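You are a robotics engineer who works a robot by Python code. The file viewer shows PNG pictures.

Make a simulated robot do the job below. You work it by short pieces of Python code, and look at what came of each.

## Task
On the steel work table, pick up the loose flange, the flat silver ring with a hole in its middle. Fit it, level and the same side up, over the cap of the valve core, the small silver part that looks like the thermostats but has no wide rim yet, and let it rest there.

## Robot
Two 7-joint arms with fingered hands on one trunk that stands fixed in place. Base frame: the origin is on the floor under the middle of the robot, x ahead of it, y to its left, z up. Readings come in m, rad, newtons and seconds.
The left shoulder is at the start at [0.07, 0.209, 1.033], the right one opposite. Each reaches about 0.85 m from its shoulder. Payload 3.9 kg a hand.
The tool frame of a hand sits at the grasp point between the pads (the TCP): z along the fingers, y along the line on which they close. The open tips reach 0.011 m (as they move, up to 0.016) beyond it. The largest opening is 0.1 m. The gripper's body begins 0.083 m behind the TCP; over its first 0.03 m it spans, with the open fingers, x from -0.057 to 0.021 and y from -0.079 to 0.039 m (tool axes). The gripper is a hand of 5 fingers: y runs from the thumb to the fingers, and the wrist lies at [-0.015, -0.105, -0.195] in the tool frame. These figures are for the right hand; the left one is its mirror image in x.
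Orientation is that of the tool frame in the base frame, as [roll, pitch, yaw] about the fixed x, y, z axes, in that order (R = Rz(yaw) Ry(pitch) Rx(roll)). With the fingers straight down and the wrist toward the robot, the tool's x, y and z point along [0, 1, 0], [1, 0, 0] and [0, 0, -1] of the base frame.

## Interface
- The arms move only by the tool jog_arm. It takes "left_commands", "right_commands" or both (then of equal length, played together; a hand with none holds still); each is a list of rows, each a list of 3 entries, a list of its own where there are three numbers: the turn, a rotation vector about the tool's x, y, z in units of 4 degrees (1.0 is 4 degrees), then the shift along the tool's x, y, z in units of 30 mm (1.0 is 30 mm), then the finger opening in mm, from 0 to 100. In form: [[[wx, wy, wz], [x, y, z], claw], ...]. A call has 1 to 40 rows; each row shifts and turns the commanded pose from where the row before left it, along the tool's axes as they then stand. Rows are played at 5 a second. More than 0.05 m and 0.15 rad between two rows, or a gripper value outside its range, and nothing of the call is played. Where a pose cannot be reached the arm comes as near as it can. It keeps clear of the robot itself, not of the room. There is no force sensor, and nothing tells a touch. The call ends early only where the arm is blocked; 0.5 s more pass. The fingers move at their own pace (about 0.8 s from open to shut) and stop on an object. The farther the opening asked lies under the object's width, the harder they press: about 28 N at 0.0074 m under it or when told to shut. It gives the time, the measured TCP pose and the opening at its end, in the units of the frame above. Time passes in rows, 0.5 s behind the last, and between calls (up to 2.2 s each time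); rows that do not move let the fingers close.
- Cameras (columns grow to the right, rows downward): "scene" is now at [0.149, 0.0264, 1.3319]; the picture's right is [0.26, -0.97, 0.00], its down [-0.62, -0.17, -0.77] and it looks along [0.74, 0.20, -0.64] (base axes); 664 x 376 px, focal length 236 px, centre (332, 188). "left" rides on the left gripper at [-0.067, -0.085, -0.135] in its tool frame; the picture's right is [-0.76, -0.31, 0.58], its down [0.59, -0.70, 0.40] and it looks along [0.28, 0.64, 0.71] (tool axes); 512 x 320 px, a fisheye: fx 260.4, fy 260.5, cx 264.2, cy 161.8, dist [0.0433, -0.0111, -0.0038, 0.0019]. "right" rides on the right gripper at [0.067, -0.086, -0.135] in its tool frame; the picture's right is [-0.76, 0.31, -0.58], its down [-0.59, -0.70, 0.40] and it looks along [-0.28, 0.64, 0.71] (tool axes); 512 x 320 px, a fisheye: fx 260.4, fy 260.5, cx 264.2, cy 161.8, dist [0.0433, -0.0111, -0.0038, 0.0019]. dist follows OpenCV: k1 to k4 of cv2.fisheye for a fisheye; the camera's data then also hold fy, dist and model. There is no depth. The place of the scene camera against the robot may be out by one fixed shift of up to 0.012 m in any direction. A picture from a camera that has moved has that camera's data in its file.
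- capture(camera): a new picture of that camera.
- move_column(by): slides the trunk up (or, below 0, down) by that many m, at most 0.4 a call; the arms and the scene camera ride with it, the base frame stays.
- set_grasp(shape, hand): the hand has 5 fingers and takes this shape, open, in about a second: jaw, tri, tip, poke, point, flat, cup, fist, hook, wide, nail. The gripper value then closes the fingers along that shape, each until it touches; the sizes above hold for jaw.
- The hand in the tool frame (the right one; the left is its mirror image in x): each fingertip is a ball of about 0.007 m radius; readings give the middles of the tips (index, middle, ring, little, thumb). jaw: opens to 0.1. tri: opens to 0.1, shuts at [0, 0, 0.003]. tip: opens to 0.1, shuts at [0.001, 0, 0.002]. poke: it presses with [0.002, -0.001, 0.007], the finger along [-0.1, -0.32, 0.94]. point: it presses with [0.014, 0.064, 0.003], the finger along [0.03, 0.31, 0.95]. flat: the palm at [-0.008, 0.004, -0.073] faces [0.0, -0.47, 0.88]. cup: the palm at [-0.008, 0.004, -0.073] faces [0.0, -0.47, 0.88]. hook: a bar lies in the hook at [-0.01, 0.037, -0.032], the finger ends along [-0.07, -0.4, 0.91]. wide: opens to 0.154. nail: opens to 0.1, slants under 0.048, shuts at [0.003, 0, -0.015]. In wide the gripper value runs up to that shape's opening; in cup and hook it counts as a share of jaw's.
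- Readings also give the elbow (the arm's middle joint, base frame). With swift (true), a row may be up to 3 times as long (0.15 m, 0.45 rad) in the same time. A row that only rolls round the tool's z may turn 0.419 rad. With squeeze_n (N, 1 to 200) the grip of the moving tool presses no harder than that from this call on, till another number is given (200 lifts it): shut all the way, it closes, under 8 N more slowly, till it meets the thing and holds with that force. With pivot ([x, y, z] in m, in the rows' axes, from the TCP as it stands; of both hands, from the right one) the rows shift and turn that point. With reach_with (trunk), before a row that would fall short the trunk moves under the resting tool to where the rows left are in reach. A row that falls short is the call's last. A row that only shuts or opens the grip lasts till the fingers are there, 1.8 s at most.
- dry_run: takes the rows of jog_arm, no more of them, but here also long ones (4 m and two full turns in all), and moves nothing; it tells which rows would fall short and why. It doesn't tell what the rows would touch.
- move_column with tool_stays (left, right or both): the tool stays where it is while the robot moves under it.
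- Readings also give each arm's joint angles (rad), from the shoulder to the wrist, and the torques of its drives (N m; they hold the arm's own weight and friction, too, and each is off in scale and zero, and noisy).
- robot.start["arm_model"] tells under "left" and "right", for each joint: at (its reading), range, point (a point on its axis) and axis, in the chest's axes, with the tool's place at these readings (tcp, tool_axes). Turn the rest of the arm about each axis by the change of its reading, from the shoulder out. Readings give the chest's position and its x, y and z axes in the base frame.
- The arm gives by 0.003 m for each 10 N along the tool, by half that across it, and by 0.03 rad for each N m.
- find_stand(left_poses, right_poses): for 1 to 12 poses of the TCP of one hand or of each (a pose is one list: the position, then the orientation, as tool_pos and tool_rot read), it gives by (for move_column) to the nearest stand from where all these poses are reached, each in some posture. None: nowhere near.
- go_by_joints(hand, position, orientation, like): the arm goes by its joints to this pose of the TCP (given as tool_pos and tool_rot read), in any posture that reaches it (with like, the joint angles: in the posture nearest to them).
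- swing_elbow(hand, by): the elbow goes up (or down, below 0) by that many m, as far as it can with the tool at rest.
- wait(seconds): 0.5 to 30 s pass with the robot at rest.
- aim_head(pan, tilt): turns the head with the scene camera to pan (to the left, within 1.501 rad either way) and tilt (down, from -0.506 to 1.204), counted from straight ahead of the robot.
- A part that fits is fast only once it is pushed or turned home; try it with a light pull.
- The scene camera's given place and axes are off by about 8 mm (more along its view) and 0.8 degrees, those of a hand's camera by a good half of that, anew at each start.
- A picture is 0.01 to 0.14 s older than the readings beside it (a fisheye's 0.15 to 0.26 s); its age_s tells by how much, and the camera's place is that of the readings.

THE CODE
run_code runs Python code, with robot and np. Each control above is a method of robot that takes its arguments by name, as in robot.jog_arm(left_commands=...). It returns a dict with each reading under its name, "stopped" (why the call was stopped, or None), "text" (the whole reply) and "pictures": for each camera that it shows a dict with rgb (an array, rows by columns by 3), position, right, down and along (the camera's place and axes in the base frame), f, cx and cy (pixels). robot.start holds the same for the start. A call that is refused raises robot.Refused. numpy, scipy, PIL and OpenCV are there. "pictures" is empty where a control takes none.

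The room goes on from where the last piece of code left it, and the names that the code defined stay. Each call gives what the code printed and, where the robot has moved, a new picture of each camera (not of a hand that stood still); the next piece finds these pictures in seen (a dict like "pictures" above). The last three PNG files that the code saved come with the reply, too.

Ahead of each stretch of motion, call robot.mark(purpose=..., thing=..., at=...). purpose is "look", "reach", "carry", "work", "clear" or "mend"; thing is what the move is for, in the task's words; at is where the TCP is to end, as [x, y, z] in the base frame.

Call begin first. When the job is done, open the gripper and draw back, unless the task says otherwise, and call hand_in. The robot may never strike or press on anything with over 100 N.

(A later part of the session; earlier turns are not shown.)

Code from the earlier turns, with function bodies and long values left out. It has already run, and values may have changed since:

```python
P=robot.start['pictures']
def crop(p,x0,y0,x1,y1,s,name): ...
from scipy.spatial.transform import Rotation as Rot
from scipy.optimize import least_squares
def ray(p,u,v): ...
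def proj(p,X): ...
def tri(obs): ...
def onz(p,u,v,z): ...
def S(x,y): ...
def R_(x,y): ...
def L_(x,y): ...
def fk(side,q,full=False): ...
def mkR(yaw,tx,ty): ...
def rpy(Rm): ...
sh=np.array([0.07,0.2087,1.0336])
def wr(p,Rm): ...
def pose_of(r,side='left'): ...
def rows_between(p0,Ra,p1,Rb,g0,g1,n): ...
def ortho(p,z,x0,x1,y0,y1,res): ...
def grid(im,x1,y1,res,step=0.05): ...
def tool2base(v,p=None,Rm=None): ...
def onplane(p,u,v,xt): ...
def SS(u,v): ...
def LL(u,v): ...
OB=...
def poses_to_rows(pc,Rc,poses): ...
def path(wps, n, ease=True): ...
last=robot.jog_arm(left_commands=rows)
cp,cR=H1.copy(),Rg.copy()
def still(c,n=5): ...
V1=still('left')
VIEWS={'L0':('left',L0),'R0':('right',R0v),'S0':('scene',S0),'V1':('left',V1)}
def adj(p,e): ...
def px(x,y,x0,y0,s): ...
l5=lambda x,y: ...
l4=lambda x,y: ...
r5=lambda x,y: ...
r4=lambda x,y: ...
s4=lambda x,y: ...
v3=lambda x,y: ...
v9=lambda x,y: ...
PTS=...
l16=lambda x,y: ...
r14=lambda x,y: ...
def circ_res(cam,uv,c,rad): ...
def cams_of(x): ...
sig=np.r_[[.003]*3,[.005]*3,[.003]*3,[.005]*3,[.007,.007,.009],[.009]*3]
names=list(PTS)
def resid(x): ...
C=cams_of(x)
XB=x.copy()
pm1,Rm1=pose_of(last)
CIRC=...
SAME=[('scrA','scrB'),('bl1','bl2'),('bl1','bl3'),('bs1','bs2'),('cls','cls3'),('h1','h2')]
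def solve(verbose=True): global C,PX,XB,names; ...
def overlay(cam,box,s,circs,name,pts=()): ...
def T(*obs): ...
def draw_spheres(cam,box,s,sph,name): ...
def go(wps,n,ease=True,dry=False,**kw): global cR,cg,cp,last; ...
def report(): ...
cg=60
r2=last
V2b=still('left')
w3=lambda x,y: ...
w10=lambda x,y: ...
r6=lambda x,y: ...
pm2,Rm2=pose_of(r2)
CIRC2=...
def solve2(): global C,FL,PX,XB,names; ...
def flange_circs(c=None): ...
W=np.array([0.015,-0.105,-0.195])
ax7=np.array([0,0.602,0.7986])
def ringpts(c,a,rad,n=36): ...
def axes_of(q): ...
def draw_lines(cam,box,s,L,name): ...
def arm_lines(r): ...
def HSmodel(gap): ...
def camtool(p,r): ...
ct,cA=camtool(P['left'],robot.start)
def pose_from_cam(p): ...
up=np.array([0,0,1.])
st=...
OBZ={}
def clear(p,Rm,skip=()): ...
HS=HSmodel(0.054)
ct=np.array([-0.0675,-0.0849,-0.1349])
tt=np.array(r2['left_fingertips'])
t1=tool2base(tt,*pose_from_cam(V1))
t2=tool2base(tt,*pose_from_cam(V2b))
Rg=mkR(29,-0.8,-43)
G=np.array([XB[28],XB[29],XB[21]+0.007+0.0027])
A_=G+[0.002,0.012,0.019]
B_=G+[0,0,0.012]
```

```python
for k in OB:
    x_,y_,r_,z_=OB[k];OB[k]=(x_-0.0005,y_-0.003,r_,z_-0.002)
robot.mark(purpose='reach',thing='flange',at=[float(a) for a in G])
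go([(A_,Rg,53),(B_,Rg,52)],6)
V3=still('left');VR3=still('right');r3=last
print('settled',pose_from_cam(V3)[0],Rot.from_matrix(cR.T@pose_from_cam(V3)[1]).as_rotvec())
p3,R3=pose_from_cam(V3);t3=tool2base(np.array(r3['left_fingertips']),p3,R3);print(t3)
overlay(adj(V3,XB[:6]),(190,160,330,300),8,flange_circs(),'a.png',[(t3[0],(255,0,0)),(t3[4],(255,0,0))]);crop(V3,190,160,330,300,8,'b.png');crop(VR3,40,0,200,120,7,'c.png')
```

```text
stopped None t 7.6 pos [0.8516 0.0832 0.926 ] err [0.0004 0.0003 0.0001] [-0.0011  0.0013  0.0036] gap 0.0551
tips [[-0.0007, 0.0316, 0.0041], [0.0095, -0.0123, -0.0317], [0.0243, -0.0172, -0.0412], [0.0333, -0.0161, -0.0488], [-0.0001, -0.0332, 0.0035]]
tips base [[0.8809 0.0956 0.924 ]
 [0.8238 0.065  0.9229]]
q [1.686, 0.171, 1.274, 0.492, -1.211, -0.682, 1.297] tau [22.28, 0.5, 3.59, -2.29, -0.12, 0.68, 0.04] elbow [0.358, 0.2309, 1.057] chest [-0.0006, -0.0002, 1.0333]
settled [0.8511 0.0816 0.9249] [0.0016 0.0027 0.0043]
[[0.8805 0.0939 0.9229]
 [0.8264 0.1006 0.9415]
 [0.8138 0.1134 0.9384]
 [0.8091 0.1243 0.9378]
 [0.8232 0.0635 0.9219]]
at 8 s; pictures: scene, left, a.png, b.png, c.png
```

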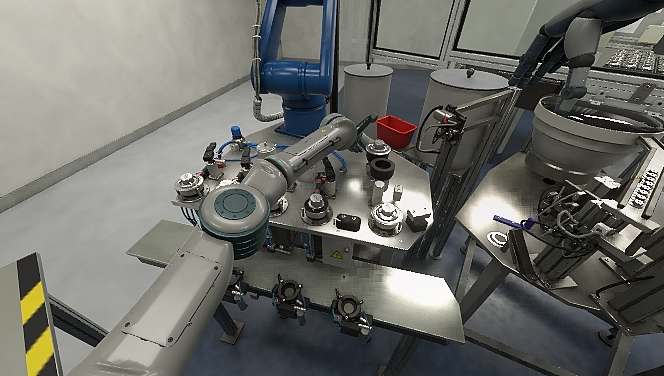

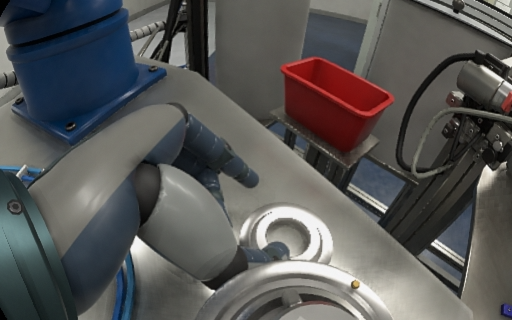

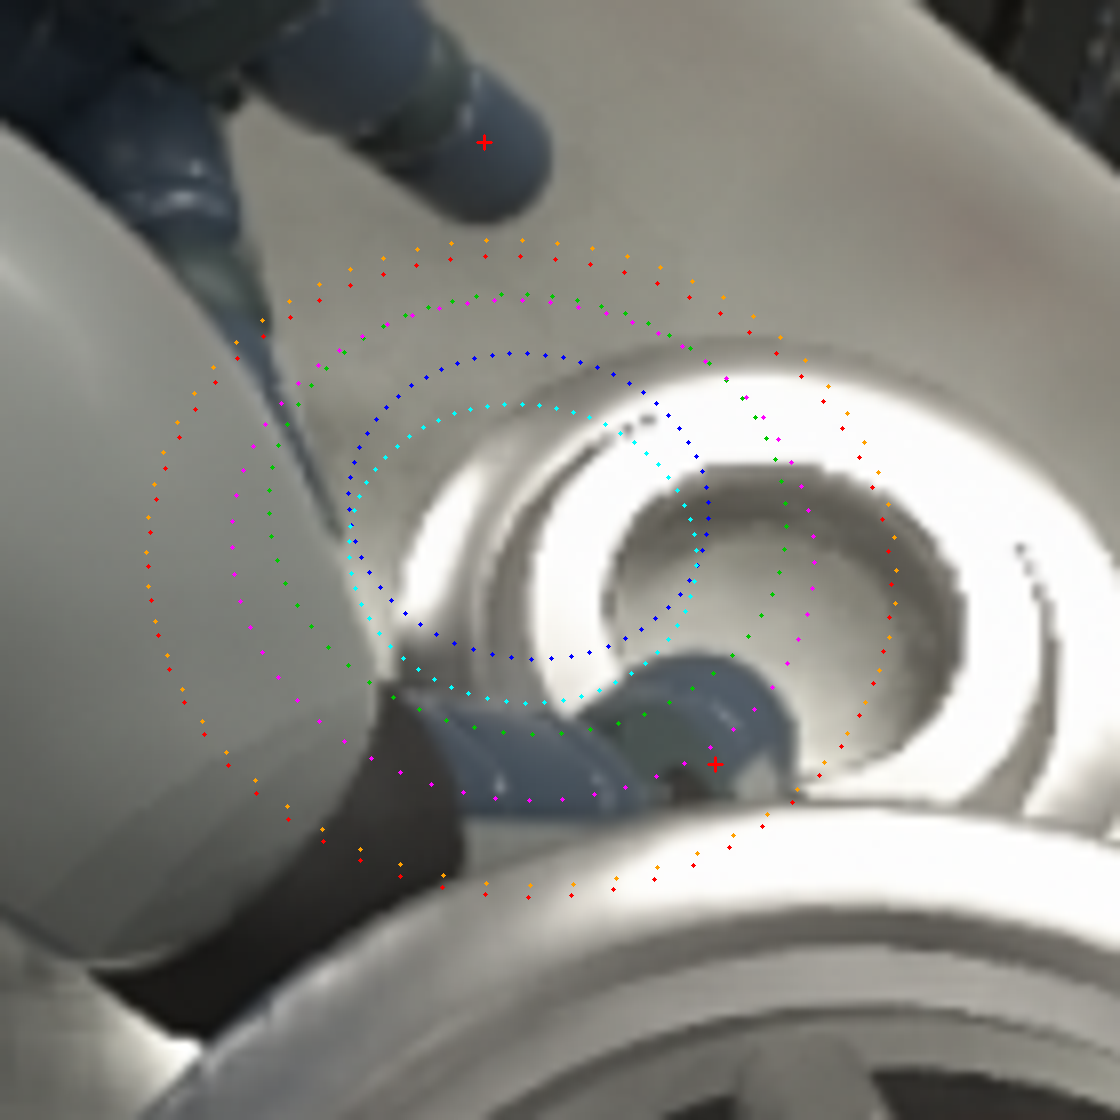

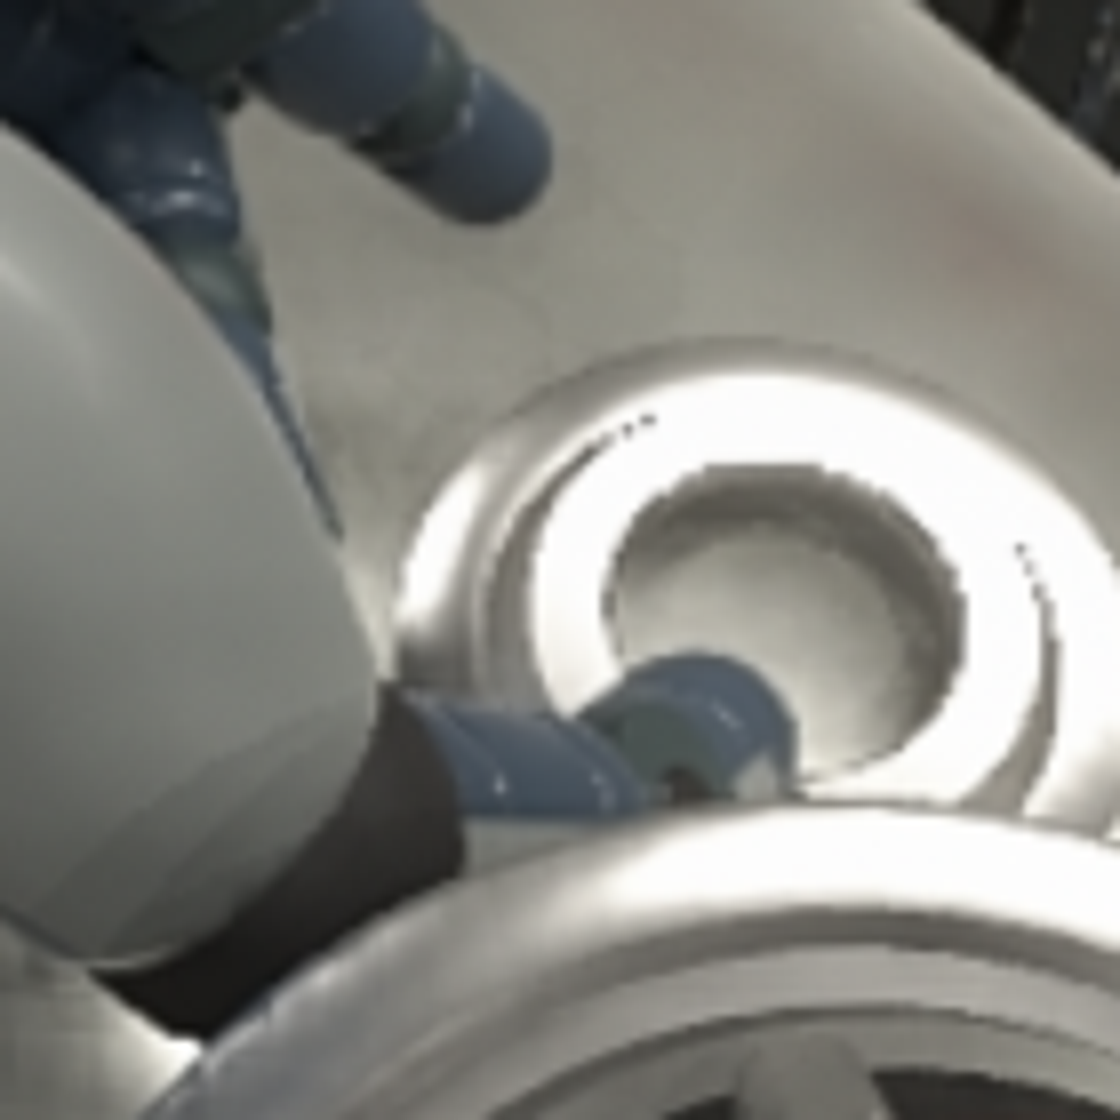

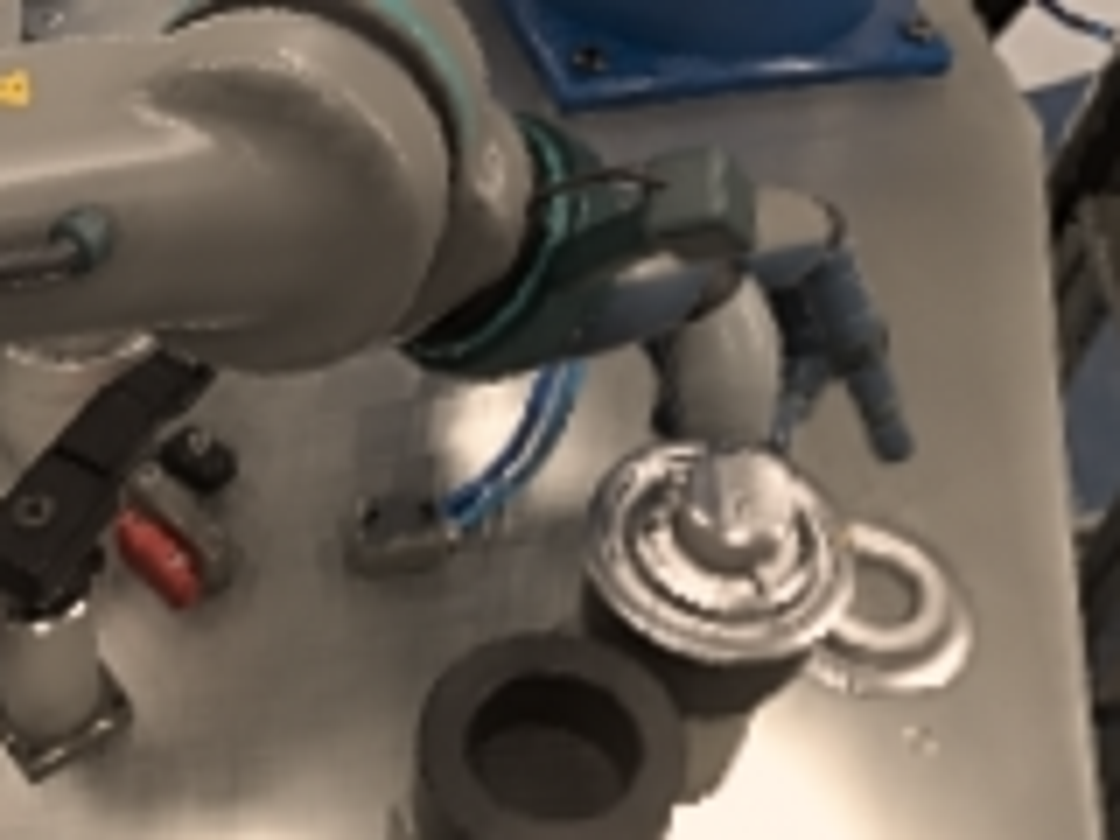

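```python
def fit_flange(cam,obs,c0):
    cx,cy,z0,z1,z2,z3,r1,r2_,r3,r4_=XB[18:28]
    D={'outtop':(z1,r1),'outbot':(z0,r1),'hubtop':(z2,r2_),'hole':(z2,r3),'hubbase':(z3,r4_)}
    def f(x):return [circ_res(cam,uv,np.array([x[0],x[1],D[n][0]+x[2]]),D[n][1]) for n in obs for uv in obs[n]]
    s=least_squares(f,[*c0,0],x_scale=0.001);s2=least_squares(lambda x:f([*x,0]),c0,x_scale=0.001)
    print('free z',s.x,np.std(s.fun),'fixed z',s2.x,np.std(s2.fun));return s2.x
u8=lambda x,y:px(x,y,190,160,8)
obs3={'hole':[u8(*a) for a in [(603,600),(620,535),(670,483),(760,462),(840,470),(915,515),(962,600),(955,680),(905,748),(840,772)]],
'outtop':[u8(*a) for a in [(395,610),(420,510),(490,425),(600,365),(740,338),(870,355),(980,405),(1080,500)]],
'hubtop':[u8(*a) for a in [(530,600),(550,515),(600,452),(545,695),(1040,660),(1015,745),(975,790)]],
'hubbase':[u8(*a) for a in [(483,620),(500,545),(1057,690),(1035,790)]]}
c3=fit_flange(adj(V3,XB[:6]),obs3,[0.85,0.06]);print(XB[28:30]-XB[18:20],c3-XB[28:30])
last=robot.wait(seconds=1.0);report()
V3b=still('left');VR3b=still('right')
print(np.abs(V3b['rgb'].astype(int)-V3['rgb'])[200:270,230:340].mean())
crop(V3b,200,160,360,320,7,'a.png');crop(VR3b,40,0,200,120,7,'b.png')
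```

```text
free z [ 0.846   0.0585 -0.0017] 0.3379389893709267 fixed z [0.845  0.0586] 0.35681707747298724
[-0.0108 -0.0439] [-0.0062 -0.0243]
stopped None t 8.6 pos [0.8515 0.0837 0.9259] err [ 0.0003  0.0008 -0.    ] [-0.0011  0.0013  0.0036] gap 0.0564
tips [[-0.0008, 0.0321, 0.0038], [0.0095, -0.0123, -0.0317], [0.0243, -0.0172, -0.0412], [0.0333, -0.0161, -0.0488], [-0.0003, -0.0335, 0.0027]]
tips base [[0.8812 0.0964 0.9242]
 [0.8232 0.0657 0.9235]]
q [1.686, 0.173, 1.274, 0.492, -1.211, -0.684, 1.297] tau [21.74, -0.08, 3.46, -2.45, -0.11, 0.72, 0.03] elbow [0.358, 0.2309, 1.057] chest [-0.0006, -0.0002, 1.0333]
17.397835497835498
at 9 s; pictures: scene, a.png, b.png
```

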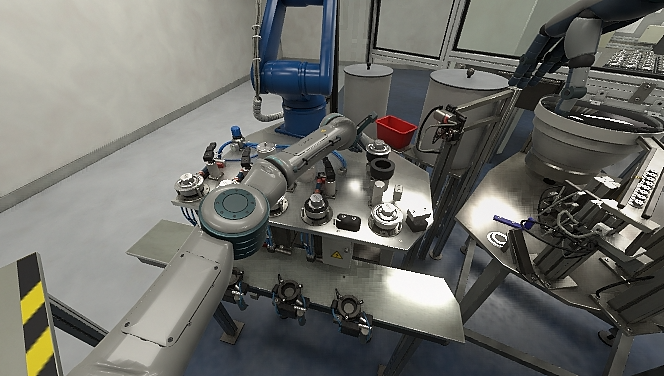

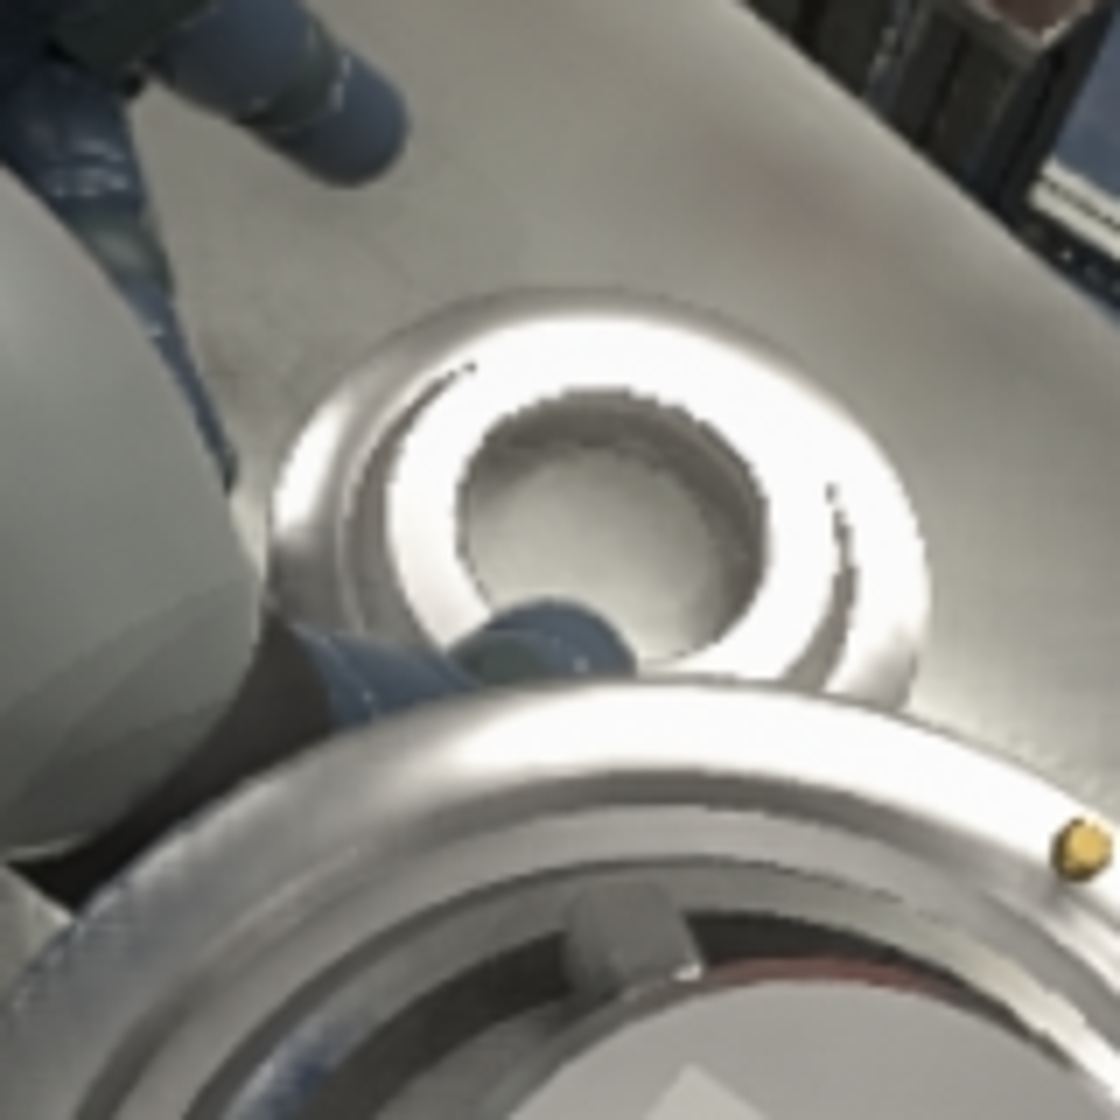

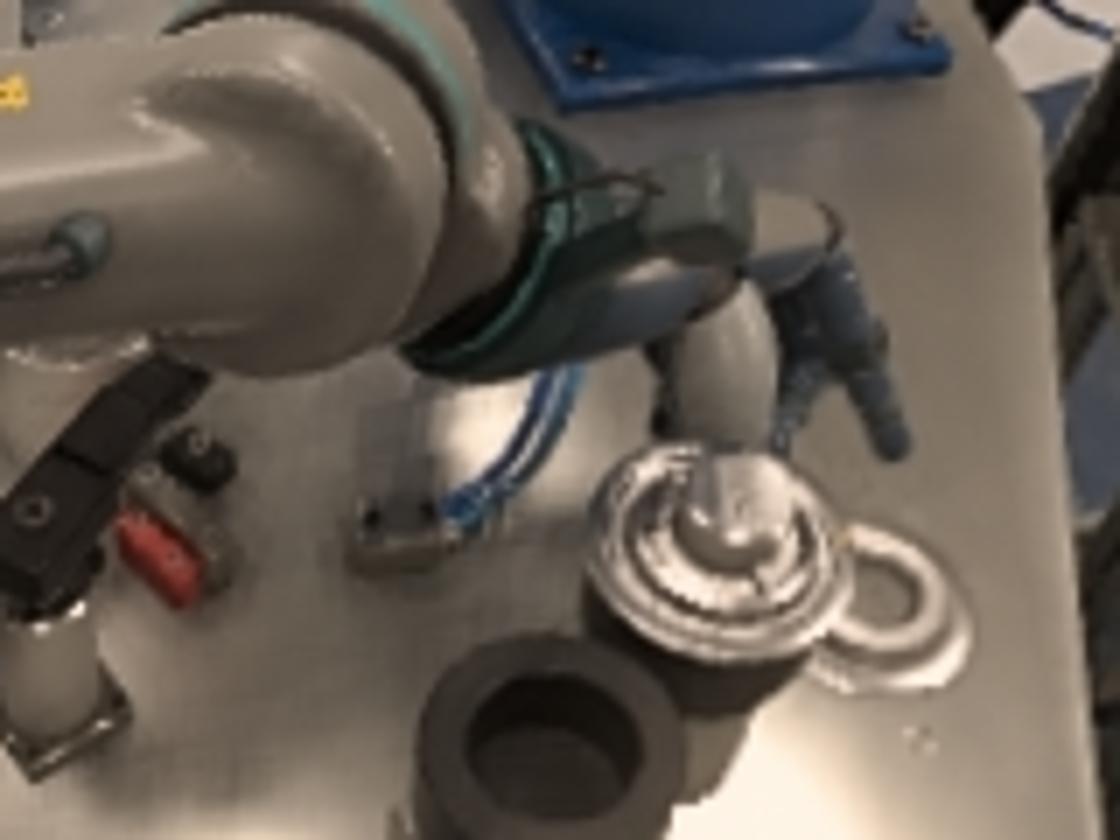

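```python
r3b=last
print(pose_from_cam(V3b)[0],pose_from_cam(V3)[0],pose_of(r3b)[0])
for i in range(3):print(robot.capture(camera='left')['pictures']['left']['position'])
crop(V3b,0,0,512,320,3,'a.png');crop(V3b,180,240,420,320,6,'b.png')
```

```text
[0.8512 0.0822 0.9253] [0.8511 0.0816 0.9249] [0.8515 0.0837 0.9259]
[0.7545 0.0772 1.0688]
[0.7545 0.0772 1.0688]
[0.7545 0.0772 1.0688]
at 9 s; pictures: a.png, b.png
```

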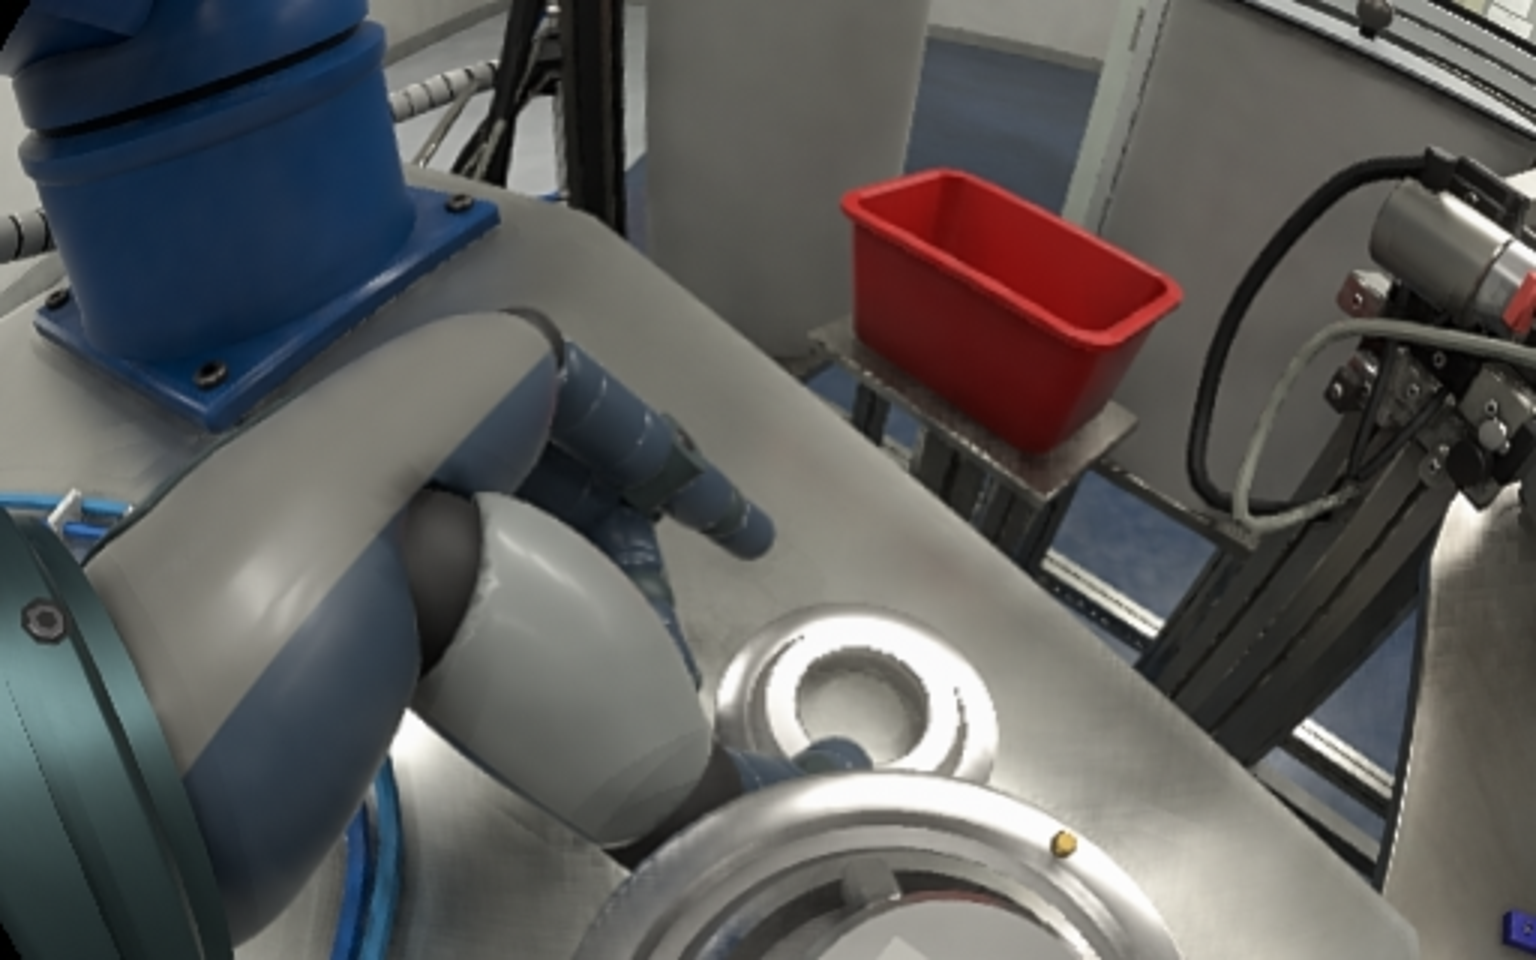

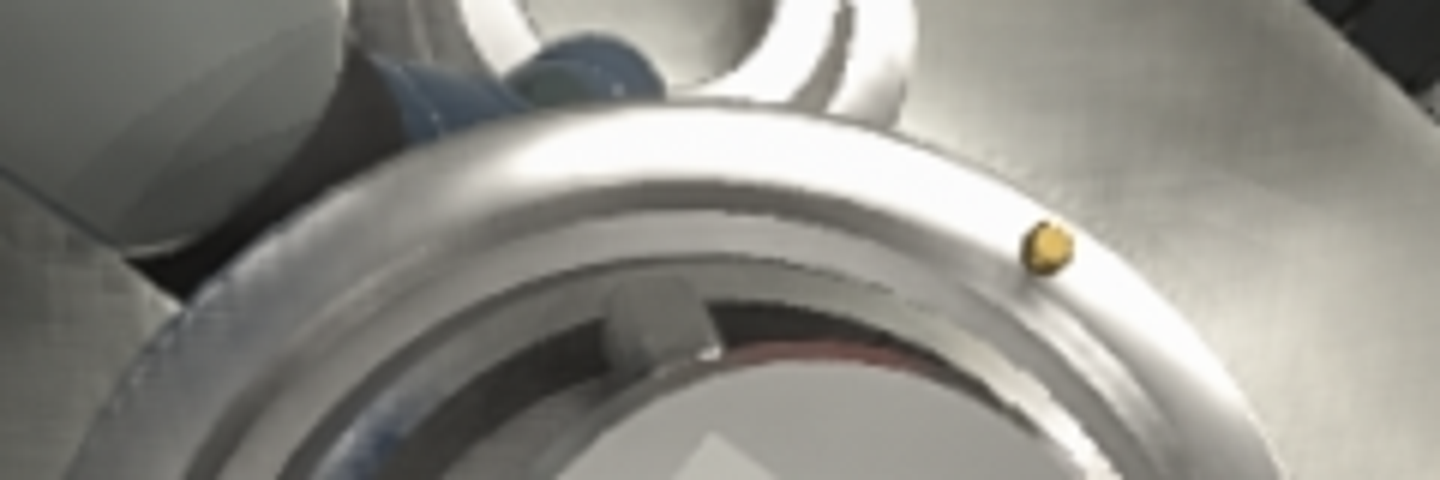

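```python
VIEWS['V3']=('left',V3b)
y3=lambda x,y:('V3',)+px(x,y,0,0,3)
y7=lambda x,y:('V3',)+px(x,y,200,160,7)
y6=lambda x,y:('V3',)+px(x,y,180,240,6)
PTS['bl1'].append(y3(459,202));PTS['bl2'].append(y3(210,372));PTS['bl3'].append(y3(57,297));PTS['tray'].append(y3(1041,503));PTS['tray2'].append(y3(1138,423))
PTS['brass']=[y6(1048,247),('R0',)+px(632,512,115,40,14)]
CIRC3={'hole':[y7(*a) for a in [(457,515),(470,455),(515,410),(595,388),(670,400),(735,448),(768,520),(758,595),(715,645),(670,662),(480,595)]],
'outtop':[y7(*a) for a in [(270,520),(290,440),(350,365),(450,308),(570,285),(690,302),(790,355),(875,435),(925,550),(928,640)]],
'hubtop':[y7(*a) for a in [(388,520),(403,445),(440,395),(400,595),(440,645),(835,570),(815,645),(790,672)]],
'hubbase':[y7(*a) for a in [(347,530),(362,465),(855,590),(835,670)]]}
CIRC3['hole']+=[('R0',)+px(x_,y_,40,0,7) for x_,y_ in [(870,560),(905,572),(922,598),(905,623),(870,622)]]
CIRC3['outbot']=[('R0',)+px(x_,y_,40,0,7) for x_,y_ in [(830,685),(880,696),(930,690),(965,665)]]
STAND=[y6(*a) for a in [(65,470),(130,365),(230,265),(350,185),(500,125),(700,97),(900,127),(1050,200),(1190,330),(1280,465)]]+[r14(*a) for a in [(118,500),(140,410),(200,350),(150,610),(250,720),(400,765),(540,750),(640,670),(660,600)]]+[('L0',)+px(x_,y_,400,0,11) for x_,y_ in [(115,180),(150,255),(290,302),(420,275),(505,180),(500,110),(160,100)]]
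VP=['L0','V1','V2','V3'];VSIG={'L0':[.0007]*3+[.002]*3,'V1':[.003]*3+[.006]*3,'V2':[.003]*3+[.008]*3,'V3':[.0005]*3+[.0015]*3}
tt3=np.array(r3b['left_fingertips']);t3=tool2base(tt3,*pose_from_cam(V3b))
OWN=[(px(452,462,215,140,14),tt[0],1.0),(px(563,562,220,200,9),tt[4],2.0),(px(347,120,200,160,7),tt3[0],1.0)]
KNOWN=[('R0',px(663,285,110,0,16),t1[0],1.2),('R0',px(648,672,110,0,16),t1[4],1.5),('R0',px(929,233,0,0,6),t2[0],1.2),('R0',px(893,440,40,0,7),t3[0],0.6)]
nomcam=dict(V3b);nomcam['position']=ct;nomcam['right'],nomcam['down'],nomcam['along']=cA.T
def solve3():
    global XB,C,names,PX,X3
    names=list(PTS);n0=36;n1=n0+6*len(VP)
    def cams(x):
        Cc=cams_of(x)
        for i,k in enumerate(VP):Cc[k]=adj(Cc[k],x[n0+6*i:n0+6*i+6])
        return Cc
    def resid(x):
        C=cams(x);res=list(x[:18]/sig)+list(x[n0:n1]/np.concatenate([VSIG[k] for k in VP]))
        cx,cy,z0,z1,z2,z3,r1,r2_,r3,r4_,cx2,cy2,cx3,cy3,sx,sy,sz,sr=x[18:36]
        D={'outtop':(z1,r1),'outbot':(z0,r1),'hubtop':(z2,r2_),'hole':(z2,r3),'hubbase':(z3,r4_),'holebot':(z0,r3)}
        for CC,c,s in [(CIRC,(cx,cy),1.0),(CIRC2,(cx2,cy2),0.5),(CIRC3,(cx3,cy3),0.6)]:
          for n in CC:
            z,rad=D[n]
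            for k,u,v in CC[n]:res.append(circ_res(C[k],(u,v),np.array([*c,z]),rad)/(s*(3 if n=='holebot' else 1)))
        for k,u,v in STAND:res.append(circ_res(C[k],(u,v),np.array([sx,sy,sz]),sr)/1.0)
        X={n:x[n1+3*i:n1+3+3*i] for i,n in enumerate(names)}
        for n in names:
            for k,u,v in PTS[n]:res+=list((proj(C[k],X[n])[0]-[u,v])/0.5)
        for k,uv,Y,s in KNOWN:res+=list((proj(C[k],Y)[0]-uv)/s)
        tc=adj(nomcam,x[:6])
        for uv,Y,s in OWN:res+=list((proj(tc,Y)[0]-uv)/s)
        for a,b in SAME:res.append((X[a][2]-X[b][2])/0.0005)
        res.append((X['scrA'][2]-z0-0.0005)/0.001)
        return np.array(res)
    x0=np.r_[XB[:30],0.845,0.0586,0.7565,0.055,0.987,0.034,np.zeros(6*len(VP)),np.concatenate([tri([(VIEWS[k][1],u,v) for k,u,v in PTS[n]])[0] for n in names])]
    sol=least_squares(resid,x0,loss='soft_l1',x_scale=0.01);x=sol.x
    sd=np.sqrt(np.diag(np.linalg.inv(sol.jac.T@sol.jac)))
    print('cost',sol.cost,len(sol.fun));print(x[:18].reshape(3,6));print(sd[:18].reshape(3,6));print(x[n0:n1].reshape(-1,6));print('cx,cy,z0,zrim,ztop,zbase,R,rtop,rhole,rbase,cx2,cy2,cx3,cy3,stand\n',x[18:36],'\n',sd[18:36])
    C=cams(x);XB=x.copy();PX={n:x[n1+3*i:n1+3+3*i] for i,n in enumerate(names)}
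    for n in names:print(n,PX[n],[(k,np.round(proj(C[k],PX[n])[0]-[u,v],1)) for k,u,v in PTS[n]])
    print([np.round(proj(C[k],Y)[0]-uv,1) for k,uv,Y,s in KNOWN],[np.round(proj(adj(nomcam,x[:6]),Y)[0]-uv,1) for uv,Y,s in OWN])
solve3()
```

```text
cost 74.26123386831469 407
[[ 0.0032  0.0019 -0.0009  0.0006  0.0093  0.0026]
 [-0.0012  0.0031  0.0062 -0.0089 -0.0018  0.0001]
 [ 0.002  -0.0017  0.0104  0.0021 -0.0035 -0.0059]]
[[0.0008 0.0007 0.0021 0.0028 0.003  0.0028]
 [0.0018 0.0022 0.0029 0.0041 0.0034 0.0032]
 [0.0039 0.0037 0.0062 0.0052 0.0063 0.0074]]
[[ 0.      0.0003  0.     -0.0006  0.0001  0.0003]
 [-0.0013 -0.0009  0.0004 -0.0002 -0.0008 -0.0019]
 [-0.0011 -0.0011  0.001  -0.0009  0.0046  0.0009]
 [ 0.0001  0.     -0.0001  0.0003  0.0003  0.    ]]
cx,cy,z0,zrim,ztop,zbase,R,rtop,rhole,rbase,cx2,cy2,cx3,cy3,stand
 [0.8638 0.1285 0.8993 0.9014 0.9075 0.9018 0.0348 0.0233 0.0162 0.0269
 0.8538 0.0837 0.8484 0.0591 0.7602 0.0559 0.984  0.0352] 
 [0.0018 0.001  0.0021 0.0021 0.0021 0.0021 0.0003 0.0002 0.0002 0.0002
 0.0018 0.0012 0.0016 0.0008 0.0015 0.0008 0.002  0.0004]
scrA [0.9167 0.1444 0.8992] [('V1', array([0.1, 0.1])), ('L0', array([ 0. , -0.1])), ('R0', array([ 1.1, -0.2])), ('V2', array([-0.3,  0. ]))]
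scrB [0.7867 0.2308 0.8991] [('V1', array([-0.2,  0.1])), ('R0', array([ 0.6, -0.1]))]
bl1 [1.0511 0.2746 0.9153] [('V1', array([0.1, 0.3])), ('L0', array([-0.3, -0.2])), ('R0', array([-0.1,  0.1])), ('S0', array([-0.7, -0.1])), ('V2', array([0.2, 0.2])), ('V3', array([-0.2, -0.3]))]
bl2 [0.9076 0.3021 0.9154] [('L0', array([-0.3,  0.3])), ('R0', array([-0.1, -0.1])), ('S0', array([0.7, 0. ])), ('V3', array([0.1, 0.1]))]
bl3 [0.9382 0.4552 0.9151] [('V1', array([-0.2, -0.1])), ('L0', array([ 0.2, -0.2])), ('V2', array([-0. , -0.1])), ('V3', array([-0., -0.]))]
wdot [ 1.6348 -0.1662  1.0309] [('V1', array([-0.3, -0.6])), ('R0', array([-0. , -0.3])), ('V2', array([0.5, 2.3]))]
wcor [ 1.6402 -0.1459  1.0539] [('V1', array([0.1, 0. ])), ('V2', array([-0.1, -0. ]))]
tray [ 1.0159 -0.0171  0.8283] [('V1', array([-1.2,  0. ])), ('R0', array([-0.5,  0.4])), ('V2', array([ 0.7, -0.3])), ('V3', array([ 0.1, -0. ]))]
bs1 [0.5256 0.0995 0.934 ] [('S0', array([ 0.2, -0.3])), ('R0', array([-0.1,  0. ])), ('L0', array([0. , 0.1]))]
bs2 [0.5261 0.0755 0.9341] [('S0', array([0.1, 0.3])), ('R0', array([ 0. , -0.1])), ('L0', array([-0.1, -0. ]))]
cls [0.6268 0.1597 0.978 ] [('R0', array([ 0.1, -0. ])), ('L0', array([0. , 0.1]))]
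cls3 [0.6217 0.2772 0.9779] [('R0', array([ 0. , -0.2])), ('L0', array([0.1, 0.1]))]
pin [0.6208 0.0343 0.968 ] [('S0', array([-0. , -0.1])), ('R0', array([-0. ,  0.2])), ('L0', array([-0.1, -0. ]))]
blk [0.6926 0.0361 0.9797] [('S0', array([-0.2,  0.1])), ('R0', array([-0.1,  0.2])), ('L0', array([-0.1, -0.3]))]
h1 [ 0.6561 -0.0162  0.9302] [('R0', array([ 0.1, -0.1])), ('L0', array([0.1, 0.1]))]
h2 [ 0.6733 -0.0154  0.9302] [('R0', array([-0., -0.])), ('L0', array([ 0., -0.]))]
far [0.8375 0.5285 0.8992] [('V1', array([ 0.2, -0.1])), ('V2', array([-0.2,  0.1]))]
tray2 [ 1.1127 -0.0862  0.8157] [('V1', array([0.5, 0.4])), ('V2', array([-0.8, -0.4])), ('V3', array([0.1, 0. ]))]
brass [0.787  0.0414 0.988 ] [('V3', array([ 0., -0.])), ('R0', array([-0.,  0.]))]
[array([0.4, 1. ]), array([-0.3,  0.2]), array([-0.3,  0.3]), array([-0.2,  0.2])] [array([ 0. , -0.1]), array([-1.2,  0.7]), array([ 0.2, -0.3])]
at 9 s; pictures: none, as the robot has not moved
```

```python
ZT=0.8996
def T(*obs):
    X,e=tri([(C[k],u,v) for k,u,v in obs]);return X
print('standcap',T(s4(876,168),r4(582,280),l4(825,22)),'midcap',T(s4(572,176),r4(209,60),l4(517,320)),'corecap',T(s4(625,391),r4(10,405),l4(890,560)),'tail',T(s4(660,230),r4(281,186),l5(920,365)))
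sx,sy=0.7602,0.0559
OB.update({'stand':(sx,sy,0.0355,0.987),'standhub':(sx,sy,0.025,0.993),'standcap':(sx,sy,0.015,1.008),'standcup':(sx,sy,0.031,0.982),'standfoot':(sx,sy,0.023,0.955),
'mid':(0.685,0.251,0.035,0.991),'midhub':(0.685,0.251,0.025,0.997),'midcap':(0.685,0.251,0.015,1.011),'black':(0.6926,0.036,0.031,0.981),
'cl1':(0.624,0.159,0.013,0.979),'cl2':(0.645,0.169,0.012,0.979),'cl3':(0.668,0.181,0.009,0.976),'cl4':(0.689,0.19,0.009,0.976)})
OBZ.update({'stand':0.978,'standcup':0.952,'standhub':0.98,'standcap':0.98})
for i,(u,v) in enumerate([(985,335),(940,300),(880,288),(800,288),(740,305),(680,335)]):
    h=onz(C['L0'],*px(u,v,200,0,5),0.904);OB['hose%d'%i]=(h[0],h[1],0.012,0.909);print(h)
Fc=np.array([0.8484,0.0591])
def low(p,Rm):return (p+HS[:,:3]@Rm.T-np.outer(HS[:,3],[0,0,1]))[:,2]
HS=HSmodel(0.054);out=[]
for yaw in range(10,44,2):
  for b in range(-38,-56,-1):
    Rm=mkR(yaw,-0.8,b);p=np.r_[Fc,ZT+0.012];d=np.linalg.norm(wr(p,Rm)-sh)
    if d<0.624:out.append((min(clear(p,Rm)[0][0],low(p,Rm)[6:12].min()-ZT),yaw,b,round(d,4),clear(p,Rm)[:2]))
print('direct');[print(o) for o in sorted(out)[::-1][:4]]
for gap in [0.054,0.03]:
  HS=HSmodel(gap);out=[]
  for yaw in range(20,56,3):
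   for a in [-6,-9,-12,-15,-18]:
    for b in range(-24,-52,-2):
      Rm=mkR(yaw,a,b);p=np.r_[Fc+[-0.002,0.003],ZT+0.0105]-Rm@HS[1,:3];d=np.linalg.norm(wr(p,Rm)-sh)
      if d<0.623:out.append((round(min(clear(p,Rm)[0][0],low(p,Rm)[2:12].min()-ZT-0.004),4),yaw,a,b,round(d,4),clear(p,Rm)[:2],low(p,Rm)[[0,2,8]].round(4)))
  print('thumb',gap);[print(o) for o in sorted(out,key=lambda o:-o[0])[:6]]
```

```text
standcap [0.758  0.0561 1.0074] midcap [0.6839 0.2514 1.01  ] corecap [0.5475 0.1713 0.9546] tail [0.6947 0.1933 0.9729]
[0.7573 0.1493 0.904 ]
[0.7867 0.155  0.904 ]
[0.8105 0.1726 0.904 ]
[0.8354 0.2015 0.904 ]
[0.8453 0.2285 0.904 ]
[0.8479 0.2592 0.904 ]
direct
(np.float64(-0.001284248573546809), 22, -52, np.float64(0.62), [(-0.0012, 'standcup', 3), (-0.0003, 'cl4', 19)])
(-0.0013, 20, -52, np.float64(0.6237), [(-0.0013, 'cl4', 19), (0.0001, 'standcup', 3)])
(-0.0018, 22, -51, np.float64(0.6207), [(-0.0018, 'standcup', 3), (0.0029, 'cl4', 19)])
(-0.0024, 24, -52, np.float64(0.6166), [(-0.0024, 'standcup', 3), (0.0008, 'cl3', 19)])
thumb 0.054
(np.float64(0.0084), 32, -9, -46, np.float64(0.6226), [(0.0101, 'stand', 72), (0.0147, 'cl3', 19)], array([0.9131, 0.912 , 0.9165]))
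(np.float64(0.0078), 32, -9, -48, np.float64(0.6207), [(0.0078, 'cl3', 19), (0.0093, 'cl2', 19)], array([0.9131, 0.9114, 0.9144]))
(np.float64(0.0078), 35, -9, -48, np.float64(0.6173), [(0.0083, 'stand', 72), (0.0098, 'cl2', 19)], array([0.9131, 0.9114, 0.9144]))
(np.float64(0.0076), 29, -12, -46, np.float64(0.6215), [(0.008, 'cl3', 19), (0.0097, 'cl4', 19)], array([0.9166, 0.9112, 0.9173]))
(np.float64(0.0076), 32, -12, -46, np.float64(0.618), [(0.0082, 'stand', 72), (0.0102, 'cl2', 19)], array([0.9166, 0.9112, 0.9173]))
(np.float64(0.0075), 23, -18, -40, np.float64(0.6228), [(0.0093, 'stand', 72), (0.0104, 'standcap', 22)], array([0.9234, 0.9111, 0.9246]))
thumb 0.03
(0.0085, 23, -12, -42, np.float64(0.622), [(0.0085, 'standcup', 3), (0.0119, 'stand', 72)], array([0.9115, 0.9123, 0.9188]))
(0.0085, 26, -9, -44, np.float64(0.6219), [(0.0085, 'standcup', 3), (0.0118, 'stand', 72)], array([0.9093, 0.9126, 0.9166]))
(0.0084, 20, -15, -40, np.float64(0.6217), [(0.0084, 'standcup', 3), (0.0121, 'stand', 72)], array([0.9137, 0.912 , 0.9209]))
(0.0081, 26, -9, -46, np.float64(0.6203), [(0.0081, 'cl3', 19), (0.0092, 'cl4', 19)], array([0.9093, 0.912 , 0.9146]))
(0.0075, 20, -15, -38, np.float64(0.6227), [(0.0075, 'standcup', 3), (0.0092, 'stand', 72)], array([0.9137, 0.9125, 0.9228]))
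(0.0075, 23, -12, -44, np.float64(0.6208), [(0.0075, 'cl3', 19), (0.0082, 'cl4', 19)], array([0.9115, 0.9118, 0.9168]))
at 9 s; pictures: none, as the robot has not moved
```

```python
HS=HSmodel(0.054)
for fx,fy in [(0.85,0.10),(0.845,0.105),(0.84,0.11),(0.835,0.115),(0.83,0.12),(0.84,0.12),(0.85,0.115)]:
  out=[]
  for yaw in range(20,56,2):
    for b in range(-26,-48,-1):
      Rm=mkR(yaw,-0.8,b);p=np.array([fx,fy,ZT+0.012]);d=np.linalg.norm(wr(p,Rm)-sh)
      if d<0.617:out.append((min(clear(p,Rm)[0][0],clear(p+[0,0,0.02],Rm)[0][0]),yaw,b,round(d,4),clear(p,Rm)[:2]))
  print(fx,fy,sorted(out)[-1])
```

```text
0.85 0.1 (0.0084, 30, -43, np.float64(0.6167), [(0.0084, 'hose2', 11), (0.0118, 'hose1', 8)])
0.845 0.105 (0.0069, 26, -43, np.float64(0.6163), [(0.0069, 'hose2', 11), (0.0088, 'hose1', 8)])
0.84 0.11 (0.0089, 34, -34, np.float64(0.6167), [(0.009, 'hose2', 11), (0.0145, 'standcup', 3)])
0.835 0.115 (0.0111, 30, -32, np.float64(0.6169), [(0.0111, 'hose2', 11), (0.0166, 'hose3', 11)])
0.83 0.12 (0.0132, 28, -30, np.float64(0.616), [(0.0132, 'hose2', 11), (0.0169, 'hose3', 11)])
0.84 0.12 (0.0101, 36, -33, np.float64(0.6168), [(0.0101, 'hose2', 11), (0.0145, 'hose3', 11)])
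0.85 0.115 (0.0064, 32, -41, np.float64(0.6165), [(0.0064, 'hose3', 11), (0.0073, 'hose2', 11)])
at 9 s; pictures: none, as the robot has not moved
```

```python
TH=np.array([-0.0003,-0.0335,0.003])
def thumb_poses(wps,n,ease=True):
    pl_=path([(cp+cR@TH,cR,cg)]+wps,n,ease)
    return [(p-Rm@TH,Rm,g) for p,Rm,g in pl_]
def play(pl_,dry=False,settle=0,**kw):
    global cp,cR,cg,last
    pl_=pl_+[pl_[-1]]*settle;rows=poses_to_rows(cp,cR,pl_)
    if dry:
        for p,Rm,g in pl_:print(p,np.linalg.norm(wr(p,Rm)-sh).round(4),clear(p,Rm)[:2],low(p,Rm)[[0,1,2,8,11]])
        print(robot.dry_run(left_commands=rows)['text']);return
    last=robot.jog_arm(left_commands=rows,**kw);cp,cR,cg=pl_[-1][0].copy(),pl_[-1][1].copy(),pl_[-1][2];report()
Rd=mkR(30,-11,-45)
T1=np.array([0.8464,0.062,0.9205]);T2=np.array([0.8464,0.062,0.9102])
pa=thumb_poses([(T1,Rd,52),(T2,Rd,52)],7)
play(pa,dry=True)
sv=(cp,cR);cp,cR=pa[-1][0],pa[-1][1]
Re=mkR(33,-9,-37);T3=np.array([0.8328,0.1243,0.9102])
pb=thumb_poses([(T3,Re,52)],8);cp,cR=sv
play(pa+pb,dry=True)
```

```text
[0.8556 0.0824 0.9265] 0.6224 [(0.0075, 'standcup', 3), (0.0087, 'stand', 3)] [0.9178 0.9162 0.9276 0.9304 0.9233]
[0.8618 0.0817 0.9274] 0.6247 [(0.0106, 'standcup', 3), (0.0116, 'stand', 3)] [0.9197 0.916  0.9269 0.9304 0.9244]
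[0.8677 0.081  0.9282] 0.6261 [(0.0136, 'standcup', 3), (0.0147, 'stand', 3)] [0.9219 0.9156 0.9258 0.9301 0.9255]
[0.8718 0.0805 0.9287] 0.6257 [(0.0154, 'standcup', 3), (0.016, 'stand', 73)] [0.9238 0.9148 0.9243 0.9295 0.9263]
[0.8734 0.0803 0.9288] 0.6232 [(0.0134, 'stand', 73), (0.0154, 'standcup', 3)] [0.9252 0.9136 0.9225 0.9285 0.9266]
[0.8734 0.0803 0.9248] 0.6221 [(0.0121, 'stand', 72), (0.015, 'standcup', 3)] [0.9215 0.9092 0.9179 0.9242 0.9227]
[0.8734 0.0803 0.9185] 0.6222 [(0.0102, 'stand', 72), (0.0134, 'cl3', 19)] [0.9152 0.9029 0.9116 0.9178 0.9164]
every row is in reach
left fingertips at the last pose, as now bent (base frame): [[0.904, 0.095, 0.923], [0.847, 0.099, 0.933], [0.835, 0.112, 0.928], [0.83, 0.123, 0.927], [0.847, 0.063, 0.911]]
[0.8556 0.0824 0.9265] 0.6224 [(0.0075, 'standcup', 3), (0.0087, 'stand', 3)] [0.9178 0.9162 0.9276 0.9304 0.9233]
[0.8618 0.0817 0.9274] 0.6247 [(0.0106, 'standcup', 3), (0.0116, 'stand', 3)] [0.9197 0.916  0.9269 0.9304 0.9244]
[0.8677 0.081  0.9282] 0.6261 [(0.0136, 'standcup', 3), (0.0147, 'stand', 3)] [0.9219 0.9156 0.9258 0.9301 0.9255]
[0.8718 0.0805 0.9287] 0.6257 [(0.0154, 'standcup', 3), (0.016, 'stand', 73)] [0.9238 0.9148 0.9243 0.9295 0.9263]
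[0.8734 0.0803 0.9288] 0.6232 [(0.0134, 'stand', 73), (0.0154, 'standcup', 3)] [0.9252 0.9136 0.9225 0.9285 0.9266]
[0.8734 0.0803 0.9248] 0.6221 [(0.0121, 'stand', 72), (0.015, 'standcup', 3)] [0.9215 0.9092 0.9179 0.9242 0.9227]
[0.8734 0.0803 0.9185] 0.6222 [(0.0102, 'stand', 72), (0.0134, 'cl3', 19)] [0.9152 0.9029 0.9116 0.9178 0.9164]
[0.8723 0.0851 0.9184] 0.6212 [(0.0134, 'cl3', 19), (0.014, 'stand', 72)] [0.915  0.9029 0.9118 0.9184 0.9169]
[0.8706 0.0926 0.9183] 0.6199 [(0.0138, 'cl3', 19), (0.0144, 'cl4', 20)] [0.9147 0.9029 0.9121 0.9193 0.9177]
[0.8686 0.1019 0.9182] 0.6183 [(0.0127, 'cl4', 20), (0.015, 'cl3', 19)] [0.9143 0.9029 0.9125 0.9204 0.9187]
[0.8663 0.1121 0.918 ] 0.6167 [(0.0119, 'cl4', 20), (0.0161, 'hose2', 8)] [0.9139 0.9029 0.9129 0.9216 0.9199]
[0.864  0.1222 0.9179] 0.6154 [(0.012, 'cl4', 20), (0.0135, 'hose3', 11)] [0.9135 0.9029 0.9134 0.9228 0.921 ]
[0.8619 0.1315 0.9178] 0.6143 [(0.0129, 'cl4', 20), (0.0131, 'hose3', 11)] [0.9132 0.9029 0.9137 0.9239 0.9221]
[0.8602 0.139  0.9177] 0.6136 [(0.0139, 'hose3', 11), (0.0142, 'cl4', 20)] [0.913  0.9029 0.914  0.9248 0.9229]
[0.8591 0.1438 0.9176] 0.6131 [(0.0139, 'mid', 20), (0.0145, 'hose3', 11)] [0.9128 0.9029 0.9142 0.9254 0.9235]
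every row is in reach
left fingertips at the last pose, as now bent (base frame): [[0.889, 0.16, 0.921], [0.833, 0.159, 0.936], [0.82, 0.171, 0.934], [0.814, 0.182, 0.935], [0.833, 0.126, 0.911]]
at 9 s; pictures: scene
```

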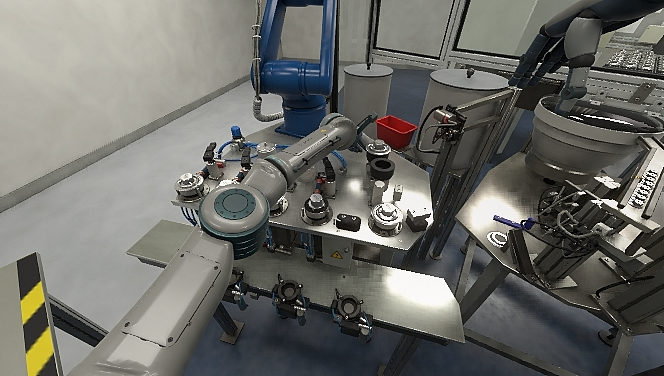

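```python
pa=thumb_poses([(np.array([0.835,0.0635,0.9215]),Rd,52),(T1,Rd,52),(T2,Rd,52)],7)
print([np.linalg.norm(wr(p,Rm)-sh).round(4) for p,Rm,g in pa],min(clear(p,Rm)[0] for p,Rm,g in pa))
robot.mark(purpose='mend',thing='flange',at=[float(a) for a in pa[-1][0]])
play(pa,settle=1)
V4=still('left');VR4=still('right');r4_=last
def flange_circs(c=None):
    cx,cy,z0,z1,z2,z3,r1,r2,r3,r4_=XB[18:28];cx,cy=XB[30:32] if c is None else c
    return [(np.array([cx,cy,z]),r_,col) for z,r_,col in [(z1,r1,(255,160,0)),(z2,r2,(0,200,0)),(z2,r3,(0,0,255)),(z3,r4_,(255,0,255))]]
overlay(adj(V4,XB[:6]),(200,160,360,320),7,flange_circs(),'a.png');crop(VR4,60,10,210,130,7,'b.png')
```

```text
[np.float64(0.6176), np.float64(0.6141), np.float64(0.6115), np.float64(0.6105), np.float64(0.6175), np.float64(0.6221), np.float64(0.6222)] (0.0041, 'standcup', 3)
stopped None t 10.2 pos [0.8723 0.0824 0.9193] err [-0.0011  0.0021  0.0008] [-0.0007  0.0039  0.0017] gap 0.0564
tips [[-0.0008, 0.0321, 0.0038], [0.0095, -0.0123, -0.0317], [0.0243, -0.0172, -0.0412], [0.0333, -0.0161, -0.0488], [-0.0011, -0.0339, 0.0028]]
tips base [[0.9016 0.0955 0.9234]
 [0.8451 0.0635 0.9116]]
q [1.656, 0.133, 1.18, 0.468, -1.428, -0.452, 1.384] tau [21.31, -0.94, 2.94, -3.01, -0.27, 0.68, -0.02] elbow [0.3579, 0.2188, 1.0444] chest [0.0001, -0.0005, 1.0305]
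at 10 s; pictures: scene, left, a.png, b.png
```

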